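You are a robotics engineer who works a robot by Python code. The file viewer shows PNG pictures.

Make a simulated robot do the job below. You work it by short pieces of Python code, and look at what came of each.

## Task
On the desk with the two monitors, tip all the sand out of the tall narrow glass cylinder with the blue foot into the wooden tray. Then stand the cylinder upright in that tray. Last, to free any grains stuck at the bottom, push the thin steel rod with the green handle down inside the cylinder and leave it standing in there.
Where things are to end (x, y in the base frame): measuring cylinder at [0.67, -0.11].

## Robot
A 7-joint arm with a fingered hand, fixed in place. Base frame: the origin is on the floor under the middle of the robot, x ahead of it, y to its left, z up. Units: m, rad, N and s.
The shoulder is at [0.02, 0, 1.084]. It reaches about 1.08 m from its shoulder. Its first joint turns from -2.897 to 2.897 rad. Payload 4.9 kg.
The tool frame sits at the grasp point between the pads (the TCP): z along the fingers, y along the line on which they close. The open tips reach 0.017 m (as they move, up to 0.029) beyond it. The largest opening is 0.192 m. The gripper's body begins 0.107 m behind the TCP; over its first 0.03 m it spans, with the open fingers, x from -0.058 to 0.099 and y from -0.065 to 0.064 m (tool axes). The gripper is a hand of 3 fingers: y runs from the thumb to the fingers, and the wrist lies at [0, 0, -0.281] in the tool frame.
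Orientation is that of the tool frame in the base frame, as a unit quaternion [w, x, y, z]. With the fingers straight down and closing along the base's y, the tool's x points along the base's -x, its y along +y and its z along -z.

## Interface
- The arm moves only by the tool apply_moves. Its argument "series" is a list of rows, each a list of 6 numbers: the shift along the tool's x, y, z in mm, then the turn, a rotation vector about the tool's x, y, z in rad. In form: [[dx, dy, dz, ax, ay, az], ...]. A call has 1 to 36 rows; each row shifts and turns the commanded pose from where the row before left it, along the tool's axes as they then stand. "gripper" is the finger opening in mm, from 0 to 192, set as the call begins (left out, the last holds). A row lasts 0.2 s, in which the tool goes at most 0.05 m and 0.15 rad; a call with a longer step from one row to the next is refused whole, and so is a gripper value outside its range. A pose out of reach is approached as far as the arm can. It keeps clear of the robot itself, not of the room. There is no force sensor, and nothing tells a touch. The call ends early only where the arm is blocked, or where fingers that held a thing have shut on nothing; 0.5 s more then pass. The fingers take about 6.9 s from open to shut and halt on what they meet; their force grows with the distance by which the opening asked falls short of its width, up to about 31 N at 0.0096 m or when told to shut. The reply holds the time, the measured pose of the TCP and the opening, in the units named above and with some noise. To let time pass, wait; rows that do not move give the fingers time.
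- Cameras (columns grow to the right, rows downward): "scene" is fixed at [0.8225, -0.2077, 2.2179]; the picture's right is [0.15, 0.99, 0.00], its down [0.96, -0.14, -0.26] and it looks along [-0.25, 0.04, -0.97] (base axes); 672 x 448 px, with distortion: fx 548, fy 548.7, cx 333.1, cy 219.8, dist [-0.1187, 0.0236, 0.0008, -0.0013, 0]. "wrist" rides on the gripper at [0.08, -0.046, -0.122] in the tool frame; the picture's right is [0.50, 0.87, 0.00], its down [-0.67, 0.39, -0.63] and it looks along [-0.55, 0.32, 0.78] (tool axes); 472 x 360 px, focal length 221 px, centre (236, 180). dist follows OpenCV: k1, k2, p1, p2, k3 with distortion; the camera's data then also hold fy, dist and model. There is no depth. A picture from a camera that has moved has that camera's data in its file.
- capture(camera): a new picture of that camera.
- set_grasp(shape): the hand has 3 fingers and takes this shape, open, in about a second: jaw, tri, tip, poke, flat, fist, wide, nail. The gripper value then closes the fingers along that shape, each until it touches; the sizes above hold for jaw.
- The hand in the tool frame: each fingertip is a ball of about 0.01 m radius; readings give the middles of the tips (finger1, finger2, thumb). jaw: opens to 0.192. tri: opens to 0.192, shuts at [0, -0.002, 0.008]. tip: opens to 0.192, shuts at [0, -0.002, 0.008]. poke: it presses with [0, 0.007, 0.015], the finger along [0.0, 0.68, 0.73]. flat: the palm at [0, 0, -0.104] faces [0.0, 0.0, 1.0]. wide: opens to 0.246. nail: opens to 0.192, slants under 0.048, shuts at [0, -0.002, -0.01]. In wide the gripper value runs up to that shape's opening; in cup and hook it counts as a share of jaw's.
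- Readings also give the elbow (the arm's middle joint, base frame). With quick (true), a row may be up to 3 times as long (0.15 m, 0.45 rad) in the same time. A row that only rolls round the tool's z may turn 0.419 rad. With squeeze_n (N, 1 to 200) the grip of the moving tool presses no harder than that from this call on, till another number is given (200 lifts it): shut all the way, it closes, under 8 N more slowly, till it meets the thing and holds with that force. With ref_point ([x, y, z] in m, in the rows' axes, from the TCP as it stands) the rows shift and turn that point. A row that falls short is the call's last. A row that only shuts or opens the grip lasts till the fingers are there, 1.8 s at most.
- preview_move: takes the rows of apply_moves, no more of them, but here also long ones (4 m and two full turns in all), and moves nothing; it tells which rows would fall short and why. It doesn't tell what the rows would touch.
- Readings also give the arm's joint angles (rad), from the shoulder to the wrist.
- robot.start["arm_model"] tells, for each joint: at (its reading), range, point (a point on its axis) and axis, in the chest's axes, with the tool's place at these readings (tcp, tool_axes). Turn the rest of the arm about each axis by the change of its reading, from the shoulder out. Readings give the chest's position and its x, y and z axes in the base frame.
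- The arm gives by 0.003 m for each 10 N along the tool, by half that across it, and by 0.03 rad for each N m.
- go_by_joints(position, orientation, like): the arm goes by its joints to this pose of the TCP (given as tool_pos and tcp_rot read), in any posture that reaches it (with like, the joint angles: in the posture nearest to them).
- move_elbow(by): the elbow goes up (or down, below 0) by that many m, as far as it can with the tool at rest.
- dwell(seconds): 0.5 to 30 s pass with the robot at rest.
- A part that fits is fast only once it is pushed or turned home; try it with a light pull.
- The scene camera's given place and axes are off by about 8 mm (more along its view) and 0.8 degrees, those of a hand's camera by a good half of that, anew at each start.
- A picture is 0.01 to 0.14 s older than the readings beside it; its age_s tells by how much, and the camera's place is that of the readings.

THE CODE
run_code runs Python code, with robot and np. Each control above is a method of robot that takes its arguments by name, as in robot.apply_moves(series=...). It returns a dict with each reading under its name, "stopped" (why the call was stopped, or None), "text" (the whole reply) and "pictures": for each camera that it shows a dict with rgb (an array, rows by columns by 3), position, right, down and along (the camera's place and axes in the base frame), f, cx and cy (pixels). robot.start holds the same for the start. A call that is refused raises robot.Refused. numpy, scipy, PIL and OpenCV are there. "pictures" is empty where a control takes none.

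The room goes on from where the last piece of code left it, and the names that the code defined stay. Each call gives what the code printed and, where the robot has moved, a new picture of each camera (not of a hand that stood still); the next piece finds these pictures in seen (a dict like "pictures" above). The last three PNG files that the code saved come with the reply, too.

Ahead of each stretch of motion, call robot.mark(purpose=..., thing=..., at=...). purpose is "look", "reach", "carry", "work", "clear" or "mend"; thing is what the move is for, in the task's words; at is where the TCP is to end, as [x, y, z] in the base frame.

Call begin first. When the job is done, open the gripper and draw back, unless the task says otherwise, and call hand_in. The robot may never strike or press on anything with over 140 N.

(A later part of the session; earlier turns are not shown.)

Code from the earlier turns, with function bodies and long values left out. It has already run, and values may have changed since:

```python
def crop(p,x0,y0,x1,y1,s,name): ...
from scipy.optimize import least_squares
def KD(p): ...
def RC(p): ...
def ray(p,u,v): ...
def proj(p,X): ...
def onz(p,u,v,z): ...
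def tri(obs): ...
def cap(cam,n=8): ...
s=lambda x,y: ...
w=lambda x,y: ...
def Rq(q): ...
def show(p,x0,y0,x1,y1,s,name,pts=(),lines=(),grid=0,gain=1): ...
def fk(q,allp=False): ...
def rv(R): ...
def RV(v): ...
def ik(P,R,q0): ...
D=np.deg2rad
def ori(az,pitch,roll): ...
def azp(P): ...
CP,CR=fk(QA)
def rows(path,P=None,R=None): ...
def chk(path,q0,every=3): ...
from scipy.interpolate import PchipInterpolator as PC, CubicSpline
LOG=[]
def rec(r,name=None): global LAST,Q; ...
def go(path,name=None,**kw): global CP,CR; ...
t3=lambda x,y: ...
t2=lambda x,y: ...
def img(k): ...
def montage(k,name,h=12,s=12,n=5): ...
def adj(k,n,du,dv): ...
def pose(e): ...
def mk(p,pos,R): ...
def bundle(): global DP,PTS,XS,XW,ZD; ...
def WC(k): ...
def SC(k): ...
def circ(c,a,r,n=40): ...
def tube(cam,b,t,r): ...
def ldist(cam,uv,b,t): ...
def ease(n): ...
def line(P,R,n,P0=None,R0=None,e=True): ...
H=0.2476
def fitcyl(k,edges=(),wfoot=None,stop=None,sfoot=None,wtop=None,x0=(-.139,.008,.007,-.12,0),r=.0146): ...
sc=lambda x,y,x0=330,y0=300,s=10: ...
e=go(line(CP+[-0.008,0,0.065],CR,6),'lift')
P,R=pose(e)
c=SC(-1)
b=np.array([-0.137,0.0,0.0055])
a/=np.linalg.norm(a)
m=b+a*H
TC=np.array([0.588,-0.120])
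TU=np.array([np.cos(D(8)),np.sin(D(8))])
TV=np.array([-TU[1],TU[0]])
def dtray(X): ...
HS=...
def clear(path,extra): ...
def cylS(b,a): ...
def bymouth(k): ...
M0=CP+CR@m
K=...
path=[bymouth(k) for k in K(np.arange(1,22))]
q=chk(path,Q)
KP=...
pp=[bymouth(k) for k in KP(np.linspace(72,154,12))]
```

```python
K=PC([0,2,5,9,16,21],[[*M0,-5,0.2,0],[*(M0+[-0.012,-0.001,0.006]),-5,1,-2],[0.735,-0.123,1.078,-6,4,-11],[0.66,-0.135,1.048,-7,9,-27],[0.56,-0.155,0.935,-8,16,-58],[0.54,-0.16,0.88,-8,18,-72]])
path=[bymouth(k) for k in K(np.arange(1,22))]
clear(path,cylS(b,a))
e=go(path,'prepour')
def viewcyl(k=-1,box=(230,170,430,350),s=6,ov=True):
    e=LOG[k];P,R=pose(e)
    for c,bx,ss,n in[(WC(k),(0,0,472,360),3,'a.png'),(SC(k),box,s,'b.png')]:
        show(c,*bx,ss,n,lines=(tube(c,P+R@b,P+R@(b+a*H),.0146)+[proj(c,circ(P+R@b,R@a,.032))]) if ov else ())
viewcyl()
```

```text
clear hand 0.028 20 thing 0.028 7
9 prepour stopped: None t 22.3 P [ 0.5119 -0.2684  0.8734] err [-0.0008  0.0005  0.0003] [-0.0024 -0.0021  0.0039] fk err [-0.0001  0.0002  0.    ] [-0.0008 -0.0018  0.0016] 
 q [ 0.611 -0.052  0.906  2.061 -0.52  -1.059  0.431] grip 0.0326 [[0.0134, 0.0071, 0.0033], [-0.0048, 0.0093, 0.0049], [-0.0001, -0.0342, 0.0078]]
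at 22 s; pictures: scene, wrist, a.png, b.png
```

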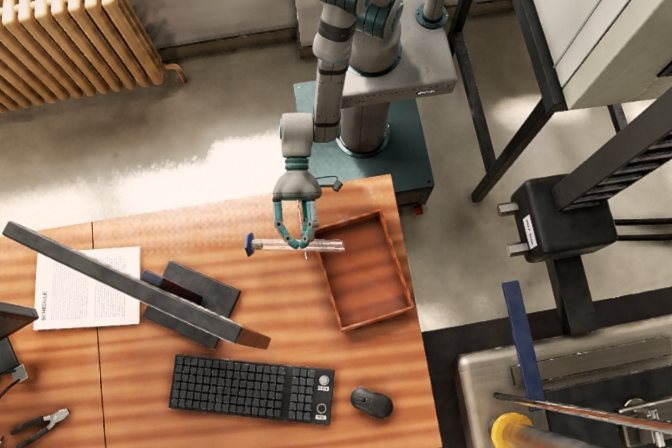

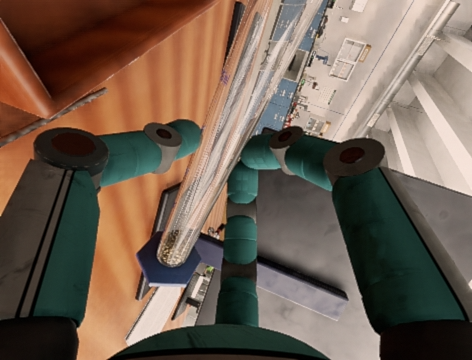

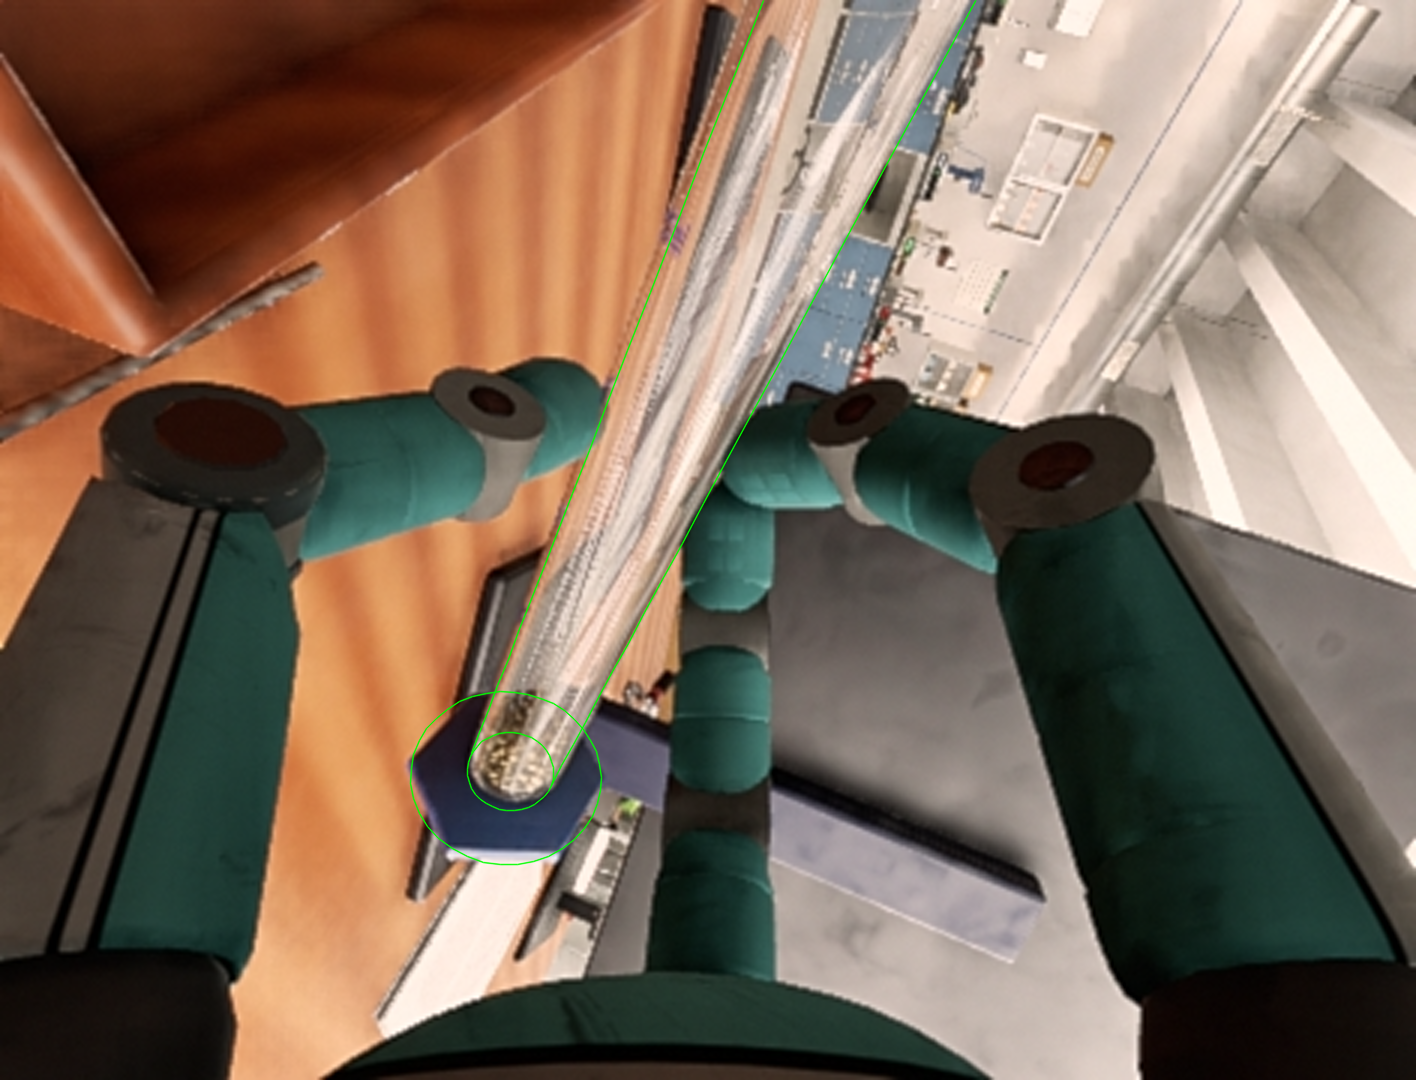

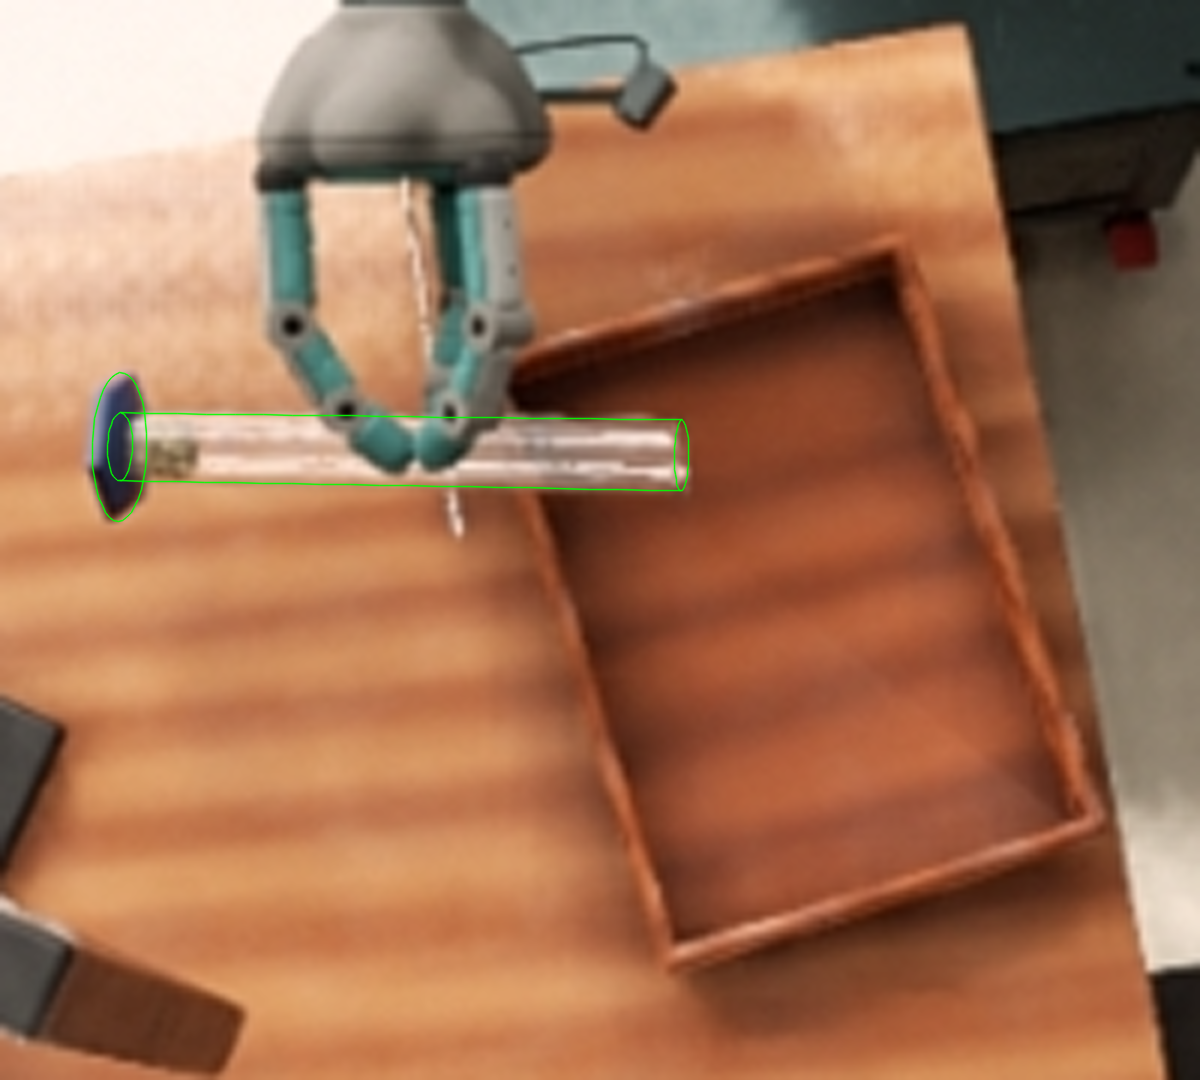

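```python
robot.mark(purpose='work',thing='sand in the glass cylinder',at=[0.551,-0.174,0.902])
ang=PC([0,2,8,20,22],[72,75,94,122,124])(np.arange(1,23))
path=[bymouth(k) for k in KP(ang)];clear(path,cylS(b,a))
e=go(path,'pour1');viewcyl(ov=False)
```

```text
clear hand 0.021 4 thing 0.022 13
10 pour1 stopped: None t 27.2 P [ 0.5406 -0.23    0.8784] err [ 0.001   0.0003 -0.0001] [-0.0008 -0.0035 -0.0057] fk err [-0.      0.0004  0.001 ] [-0.0021 -0.0042 -0.0032] 
 q [ 0.442 -0.126  0.969  2.026 -0.339 -1.002 -0.501] grip 0.0328 [[0.0123, 0.0085, 0.0028], [-0.0033, 0.0087, 0.0053], [-0.0001, -0.0342, 0.0078]]
at 28 s; pictures: scene, wrist, a.png, b.png
```

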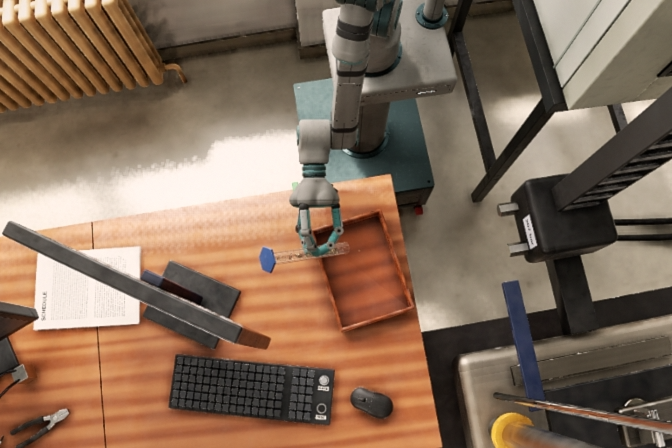

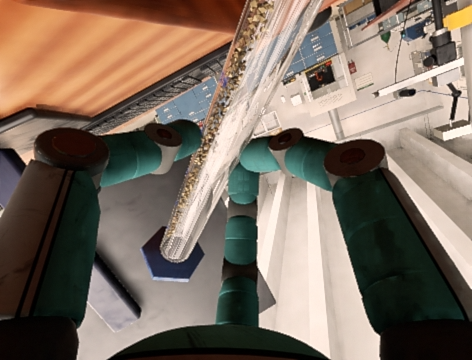

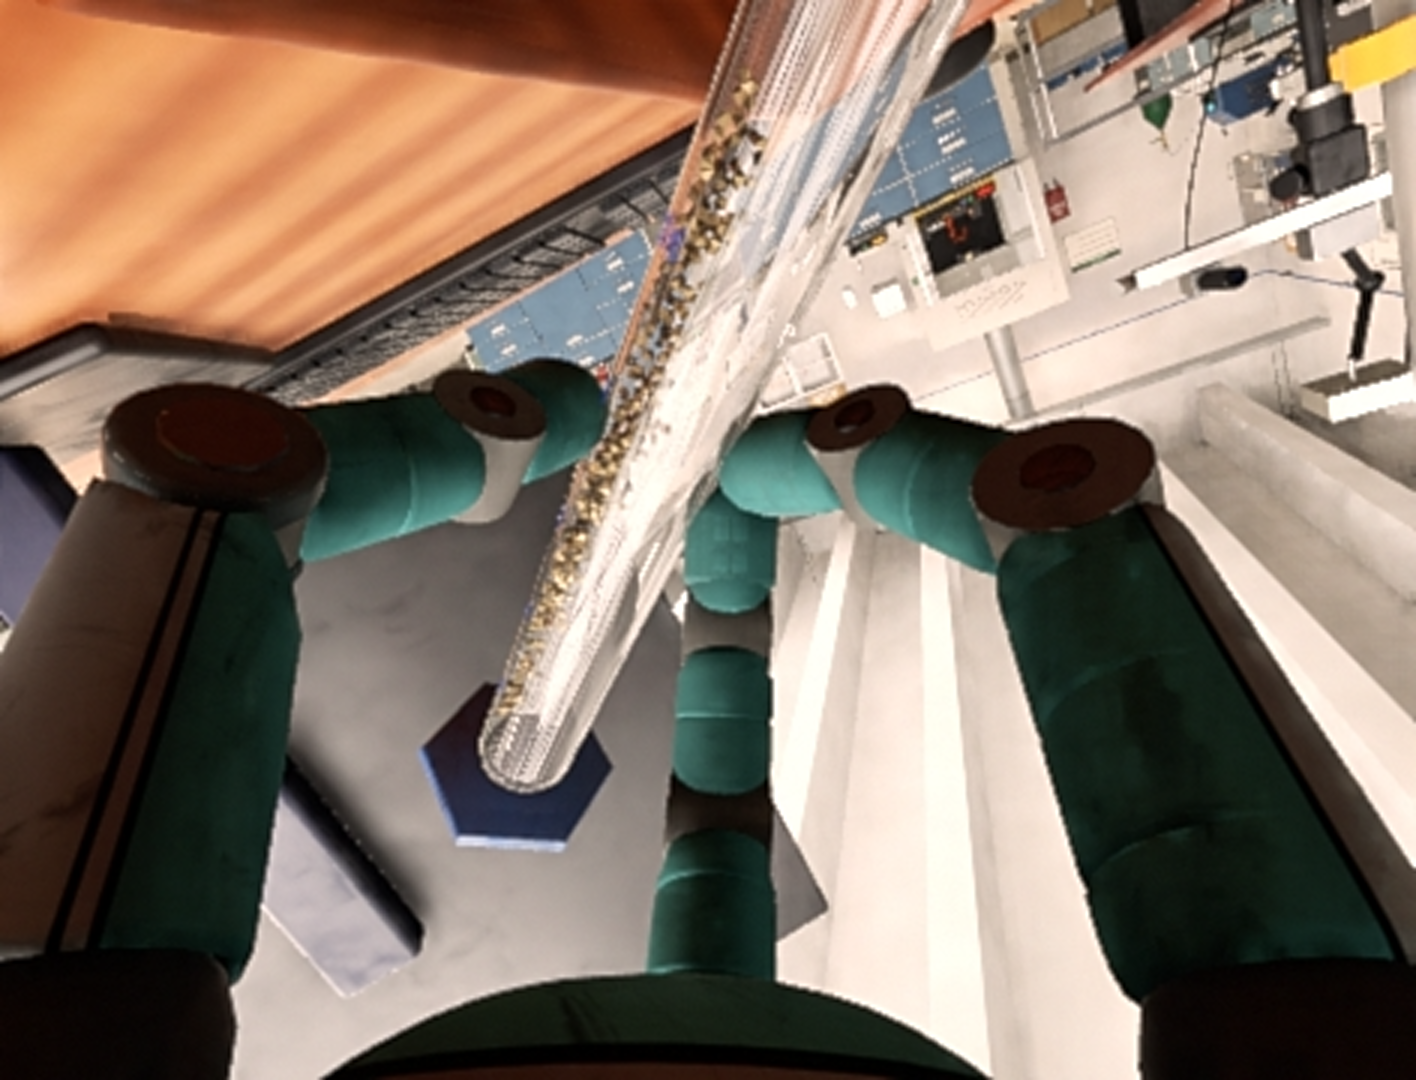

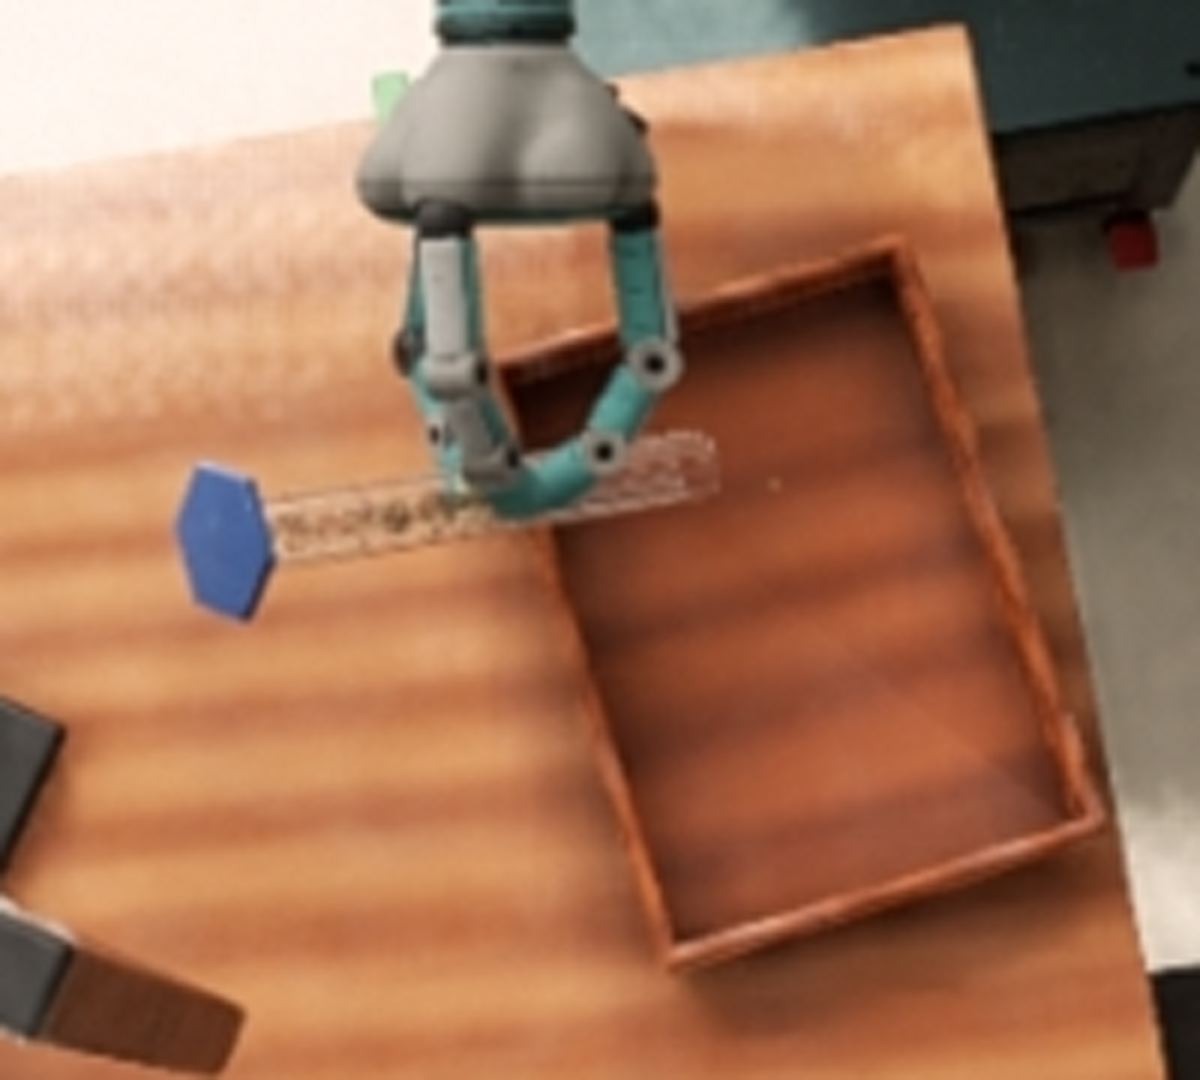

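```python
KP2=PC([124,140,166],[[0.534,-0.152,0.798,-8,18,-124],[0.531,-0.147,0.791,-8,17,-140],[0.528,-0.138,0.792,-8,14,-166]])
ang=PC([0,2,16,24,26],[124,125.5,145,164,166])(np.arange(1,27))
path=[bymouth(k) for k in KP2(ang)];path+=[path[-1]]*4;clear(path,cylS(b,a));chk(path,Q,10)
e=go(path,'pour2');viewcyl(ov=False)
```

```text
clear hand 0.04 0 thing 0.02 11
30 rows; max step 6.4 0.049
9 [ 0.543 -0.21   0.885] [ 0.38 -0.16  0.98  2.04 -0.27 -0.99 -0.71] 0.0 0.0
19 [ 0.546 -0.168  0.899] [ 0.23 -0.22  0.98  2.08 -0.11 -1.01 -1.1 ] 0.0 0.0
29 [ 0.546 -0.143  0.903] [ 0.14 -0.24  0.99  2.1  -0.   -1.04 -1.33] 0.0 0.0
11 pour2 stopped: None t 35.2 P [ 0.5471 -0.1435  0.9032] err [ 0.0014 -0.0006  0.0002] [0.0041 0.001  0.0042] fk err [ 0.0003 -0.0004  0.001 ] [0.0046 0.0012 0.0024] 
 q [ 0.145 -0.269  1.025  2.084 -0.01  -1.023 -1.319] grip 0.0328 [[0.0118, 0.0075, 0.0016], [-0.0033, 0.0087, 0.0053], [-0.0001, -0.0342, 0.0078]]
at 36 s; pictures: scene, wrist, a.png, b.png
```

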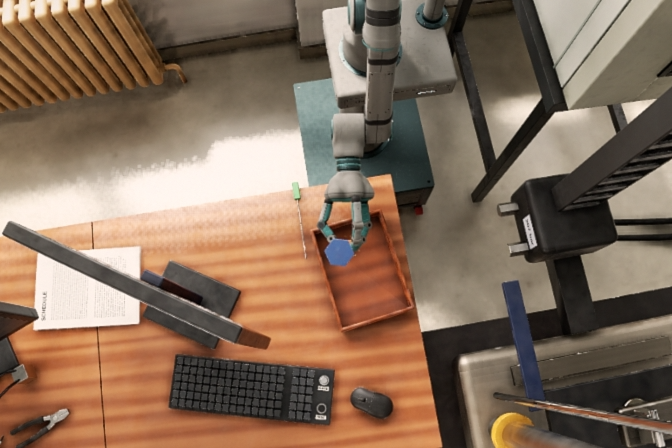

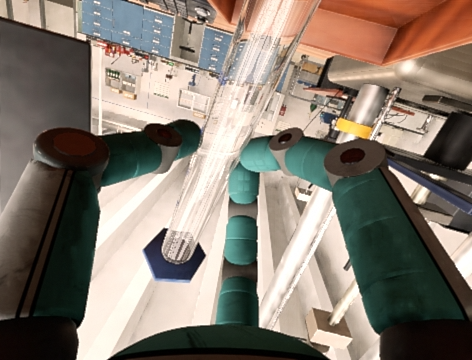

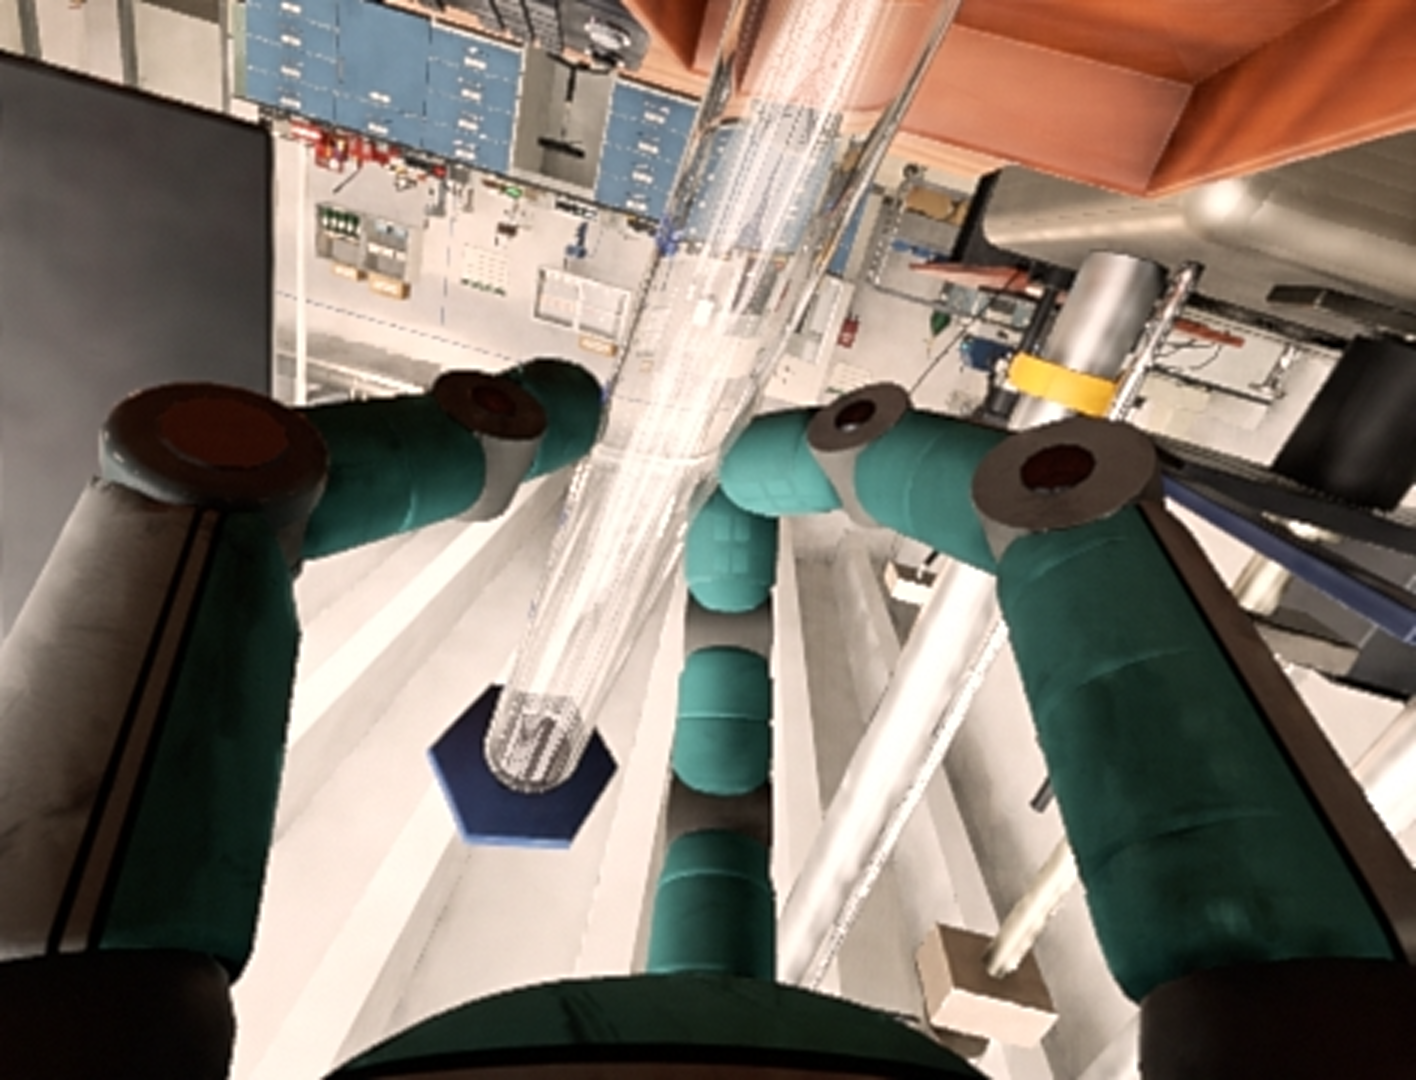

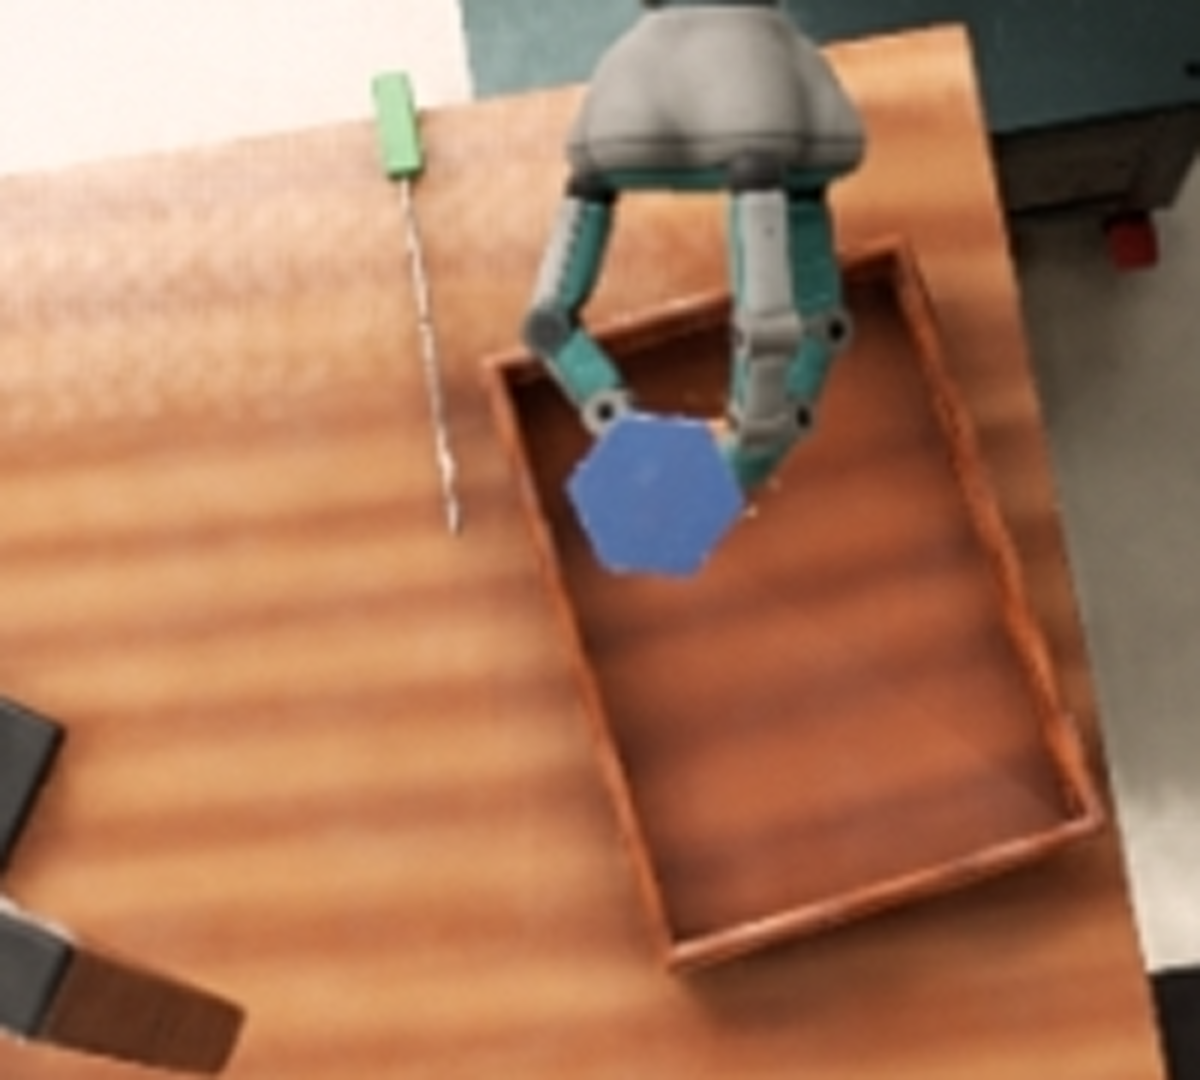

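```python
robot.mark(purpose='carry',thing='glass cylinder with the blue foot',at=[0.663,-0.124,0.9])
Rp=ori(-4,-0.3,6.0);Pp=np.array([0.67,-0.11,0.80])-Rp@b;print(Pp,Rp@a)
K=PC([0,3,14,25,29],[[*CP,-8,14,-166],[0.547,-0.148,0.92,-8,14,-158],[0.575,-0.16,0.95,-7,9,-84],[0.648,-0.13,0.952,-4.5,1.5,-7],[*Pp,-4,-0.3,6]])
kp=lambda k:(np.array(k[:3]),ori(*k[3:6]))
path=[kp(k) for k in K(np.arange(1,30))];clear(path,cylS(b,a));chk(path,Q,6)
e=go(path,'preplace');viewcyl(box=(300,200,430,340),s=8)
```

```text
[ 0.6628 -0.1239  0.9362] [ 0.0094 -0.0052  0.9999]
clear hand 0.05 0 thing 0.014 28
29 rows; max step 8.7 0.138
5 [ 0.551 -0.152  0.932] [ 0.17 -0.32  0.97  2.12 -0.04 -0.97 -0.91] 0.0 0.0
11 [ 0.568 -0.159  0.948] [ 0.2  -0.29  0.97  2.08 -0.08 -1.01 -0.12] 0.0 0.0
17 [ 0.599 -0.153  0.951] [ 0.18 -0.19  0.99  1.97 -0.08 -1.09  0.66] 0.0 0.0
23 [ 0.643 -0.132  0.952] [ 0.12 -0.06  1.01  1.82 -0.04 -1.16  1.38] 0.0 0.0
28 [ 0.663 -0.124  0.936] [ 0.1   0.04  1.04  1.71 -0.03 -1.22  1.69] 0.0 0.0
12 preplace stopped: None t 42.0 P [ 0.6634 -0.1224  0.9378] err [0.0006 0.0015 0.0016] [-0.004   0.0005  0.0002] fk err [0.0009 0.0001 0.0013] [-0.0029 -0.0002  0.0019] 
 q [ 0.099  0.042  1.031  1.712 -0.033 -1.22   1.684] grip 0.0328 [[0.0118, 0.0075, 0.0016], [-0.0033, 0.0087, 0.0053], [-0.0001, -0.0342, 0.0078]]
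at 42 s; pictures: scene, wrist, a.png, b.png
```

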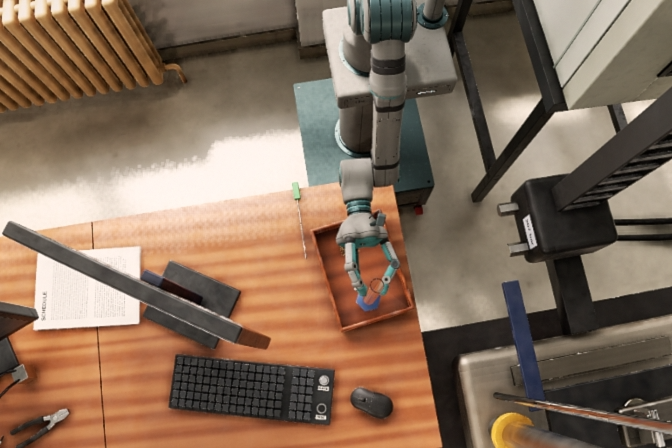

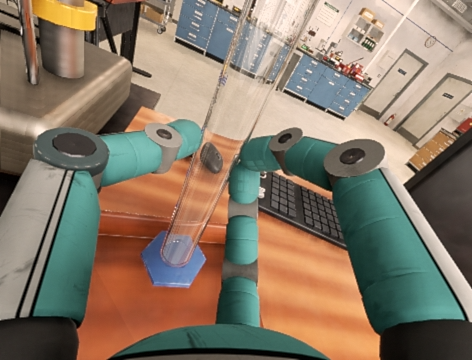

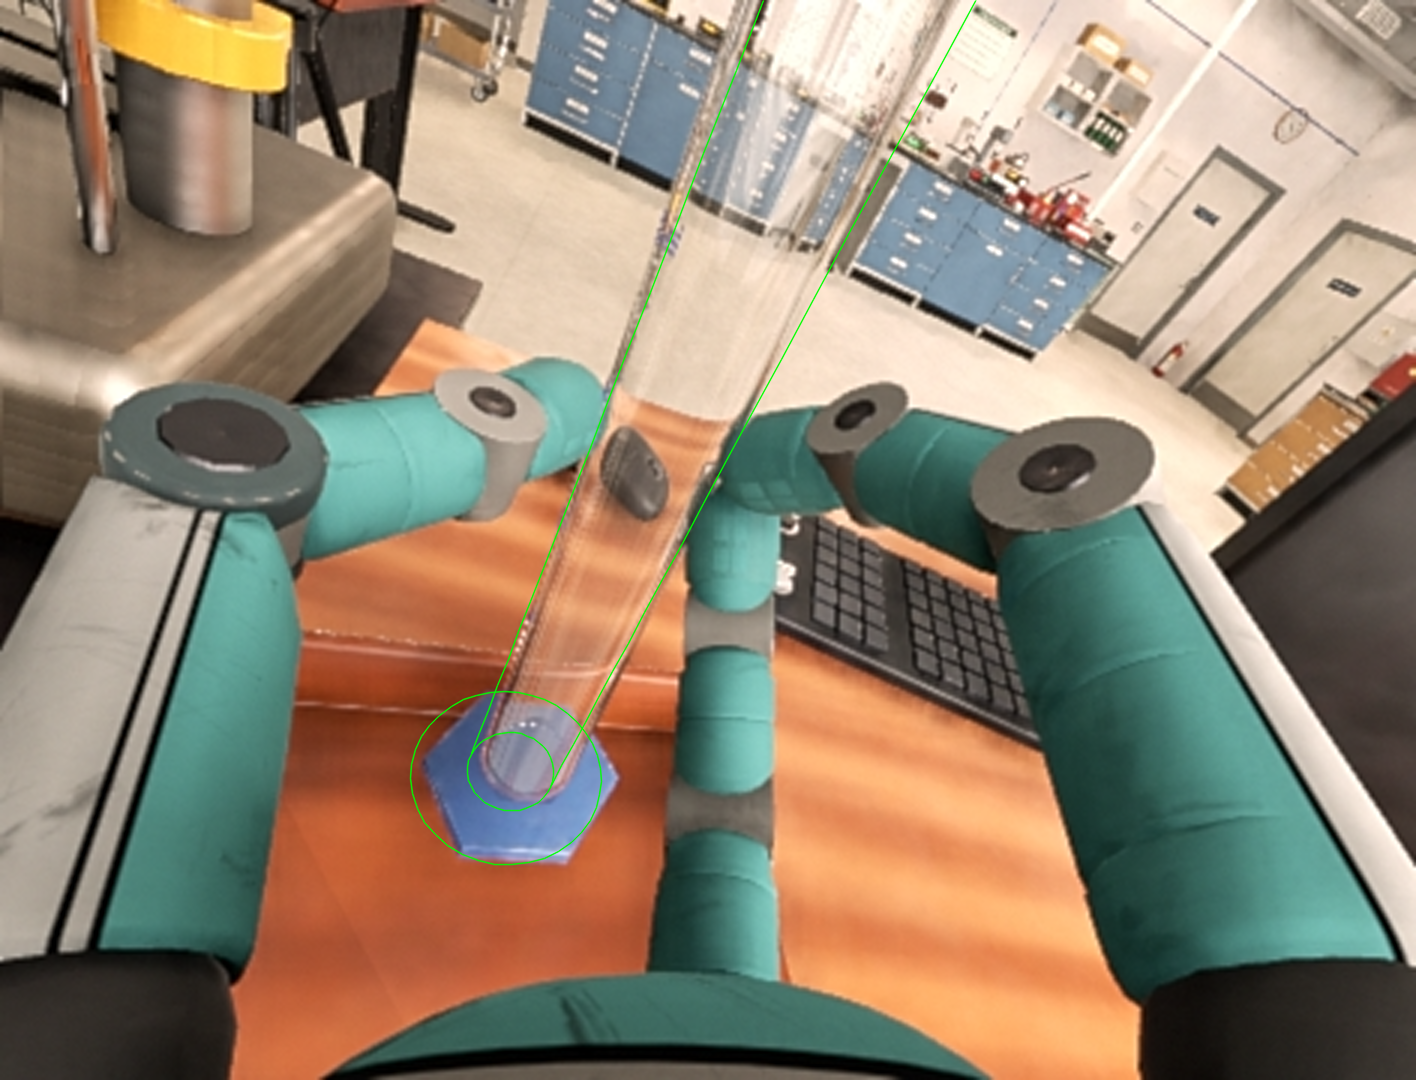

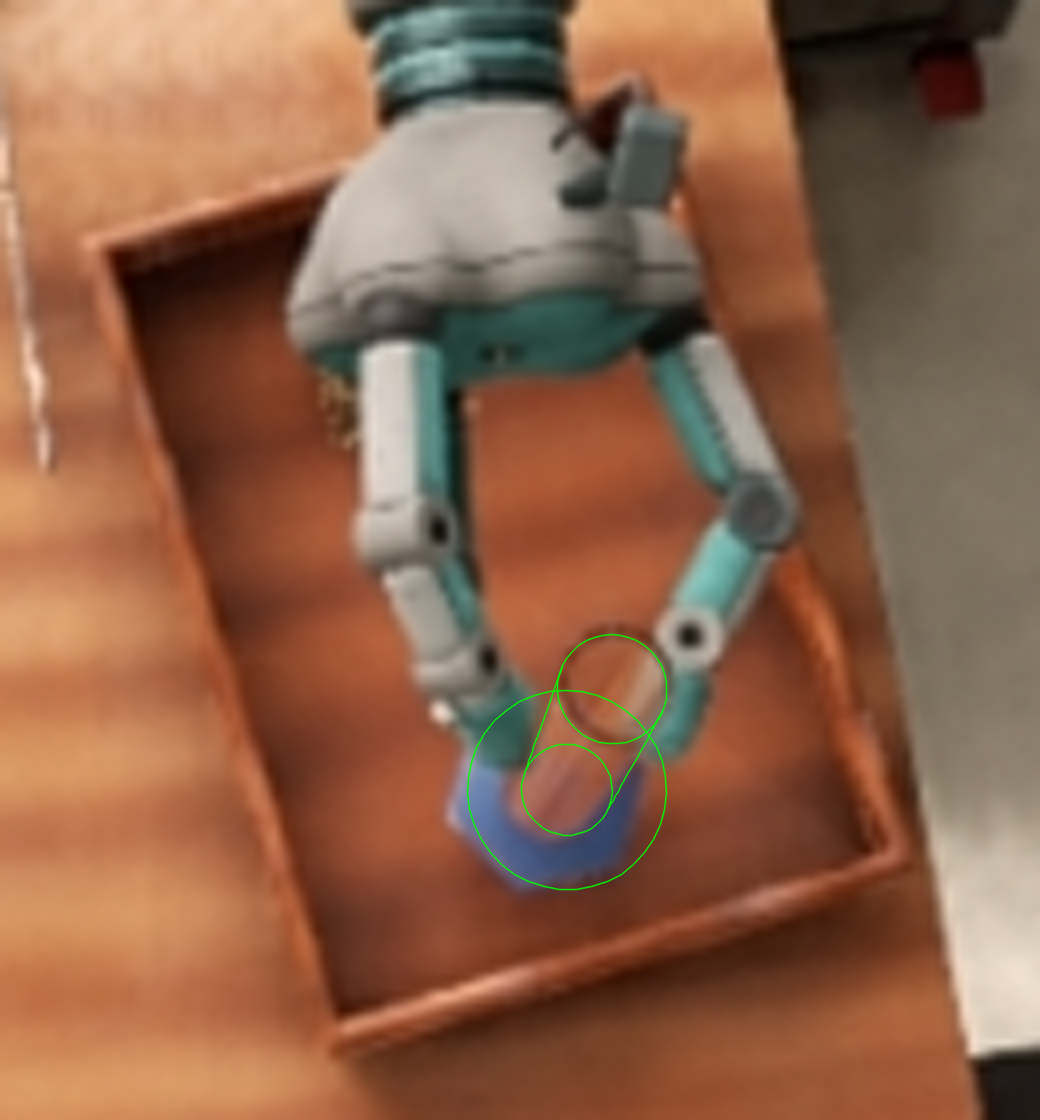

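```python
b,a=fitcyl(12,[t3(*u) for u in[(737,0),(671,195),(615,365),(530,610),(951,0),(840,230),(760,390),(617,683)]],t3(521,771),sc(613,682,300,200,8))
print('floor FL corner',*tri([(WC(11),*t3(1192,83)),(WC(2),*t3(518,77))]))
print('rim FL inner',*tri([(WC(11),*t3(1146,196)),(WC(2),*t3(541,44))]))
for z in(.752,.756,.76):
    print(z,[round(float((onz(WC(k),*t3(*u),z)[:2]-TC)@TU),4) for k,u in[(12,(330,706)),(12,(650,728)),(3,(250,776)),(3,(640,797)),(2,(600,200)),(11,(1000,35))]])
show(WC(4),115,215,205,300,12,'a.png',lines=[proj(WC(4),circ(np.array([.805,-.1333,z]),[0,0,1],.032)) for z in(.75,.756)])
show(WC(3),135,170,215,240,12,'b.png',lines=[proj(WC(3),circ(np.array([.805,-.1333,z]),[0,0,1],.032)) for z in(.75,.756)])
show(WC(11),300,0,472,90,7,'c.png')
```

```text
res [ 0.9  0.9  0.3  1.2 -0.8  0.2  0.2  1.9  0.2  0.9  3.6 -0.3 -0.3]
foot in tool [-0.1402  0.0045  0.007 ] axis [ 0.9912 -0.1326  0.    ] axis world [-0.0031  0.032   0.9995] foot world [ 0.6719 -0.114   0.7977] top world [ 0.6711 -0.1061  1.0452]
 tip along 0.1503 radial [ 0.0031  0.0229 -0.0054] 0.0237 angle -13.3
 tip along 0.1351 radial [ 0.003   0.0221 -0.0017] 0.0223 angle -4.4
 tip along 0.144 radial [-0.0026 -0.0196  0.0008] 0.0198 angle 2.3
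floor FL corner [ 0.7071 -0.0123  0.7567] [0.0007, 0.0007]
rim FL inner [ 0.7093 -0.0075  0.7933] [0.0, 0.0]
0.752 [0.1358, 0.1362, 0.1345, 0.1346, 0.1324, 0.1499]
0.756 [0.1331, 0.1336, 0.1326, 0.1327, 0.1306, 0.1367]
0.76 [0.1305, 0.1309, 0.1306, 0.1308, 0.1288, 0.1235]
at 42 s; pictures: a.png, b.png, c.png
```

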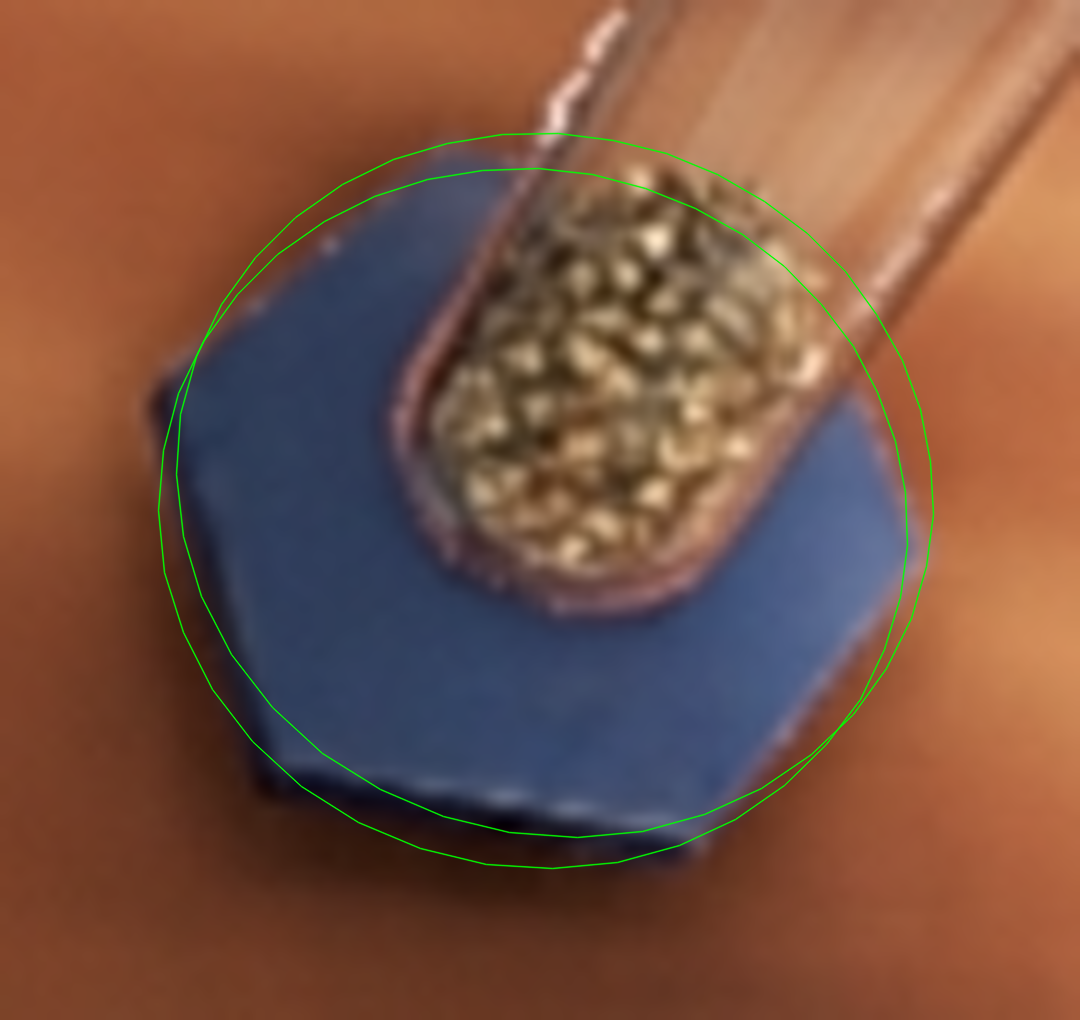

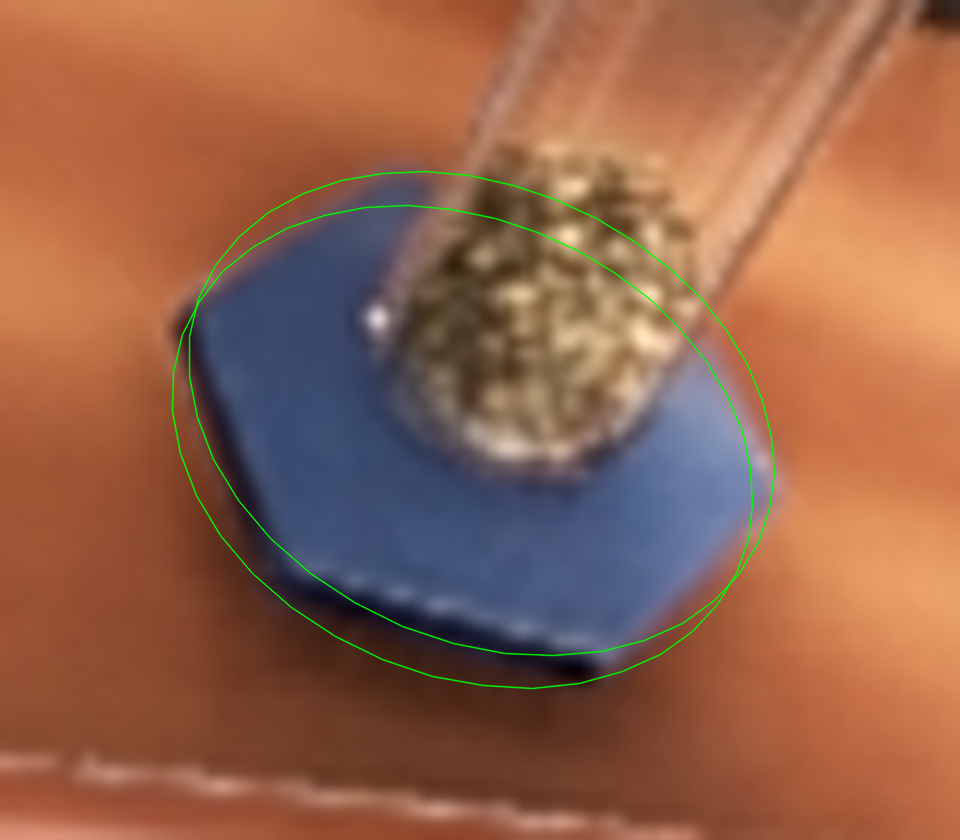

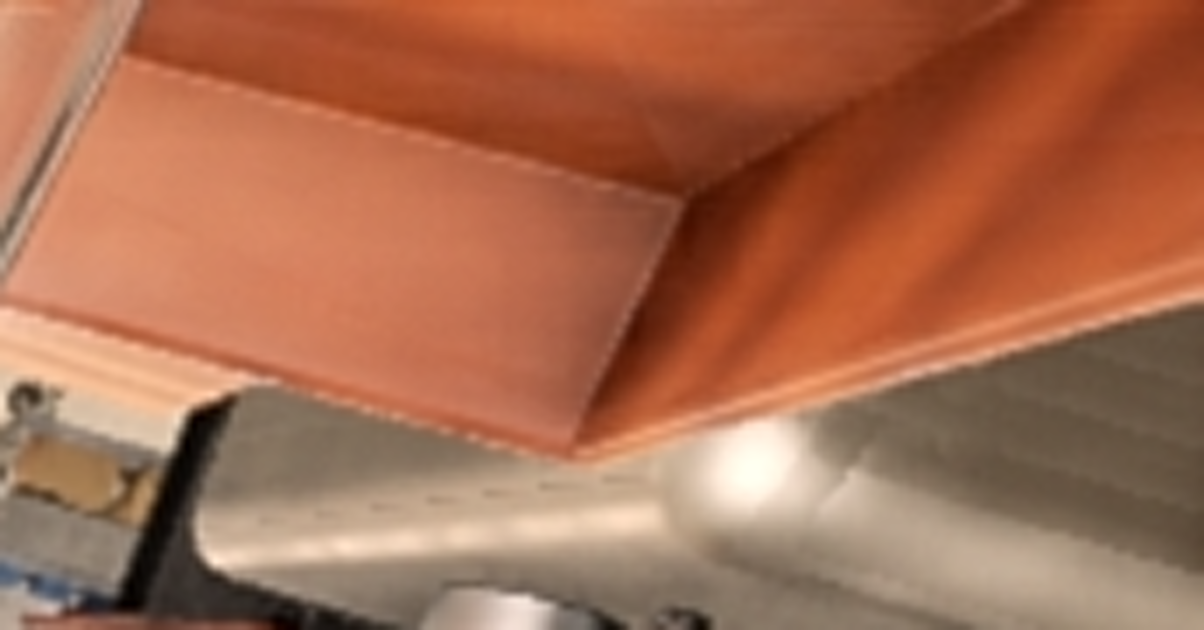

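```python
Rp=ori(-4,-0.2,7.9);Pp=np.array([0.67,-0.11,0.76])-Rp@b;Pp[2]=0.8917;Pp[:2]-=[0.0005,0.0003];print(Pp,Rp@a)
robot.mark(purpose='carry',thing='glass cylinder with the blue foot',at=Pp.tolist())
K=PC([0,1,5,9,10],[[*CP,-4,-.3,6],[*(CP+[0,0,-.004]),-4,-.3,6.3],[*(Pp+[0,0,.009]),-4,-.2,7.9],[*(Pp+[0,0,.0008]),-4,-.2,7.9],[*Pp,-4,-.2,7.9]])
e=go([kp(k) for k in K(np.arange(1,11))],'place');viewcyl(box=(300,200,430,340),s=8)
```

```text
[ 0.661  -0.1245  0.8917] [-0.0038 -0.0047  1.    ]
13 place stopped: None t 44.2 P [ 0.6616 -0.1234  0.895 ] err [0.0006 0.0011 0.0033] [ 0.0021 -0.0091  0.0051] fk err [0.0017 0.0005 0.004 ] [ 0.0011 -0.0093  0.0008] 
 q [ 0.099  0.159  1.075  1.623 -0.031 -1.299  1.719] grip 0.033 [[0.014, 0.0076, 0.0018], [-0.002, 0.0095, 0.0042], [-0.0001, -0.0342, 0.0078]]
at 44 s; pictures: scene, wrist, a.png, b.png
```

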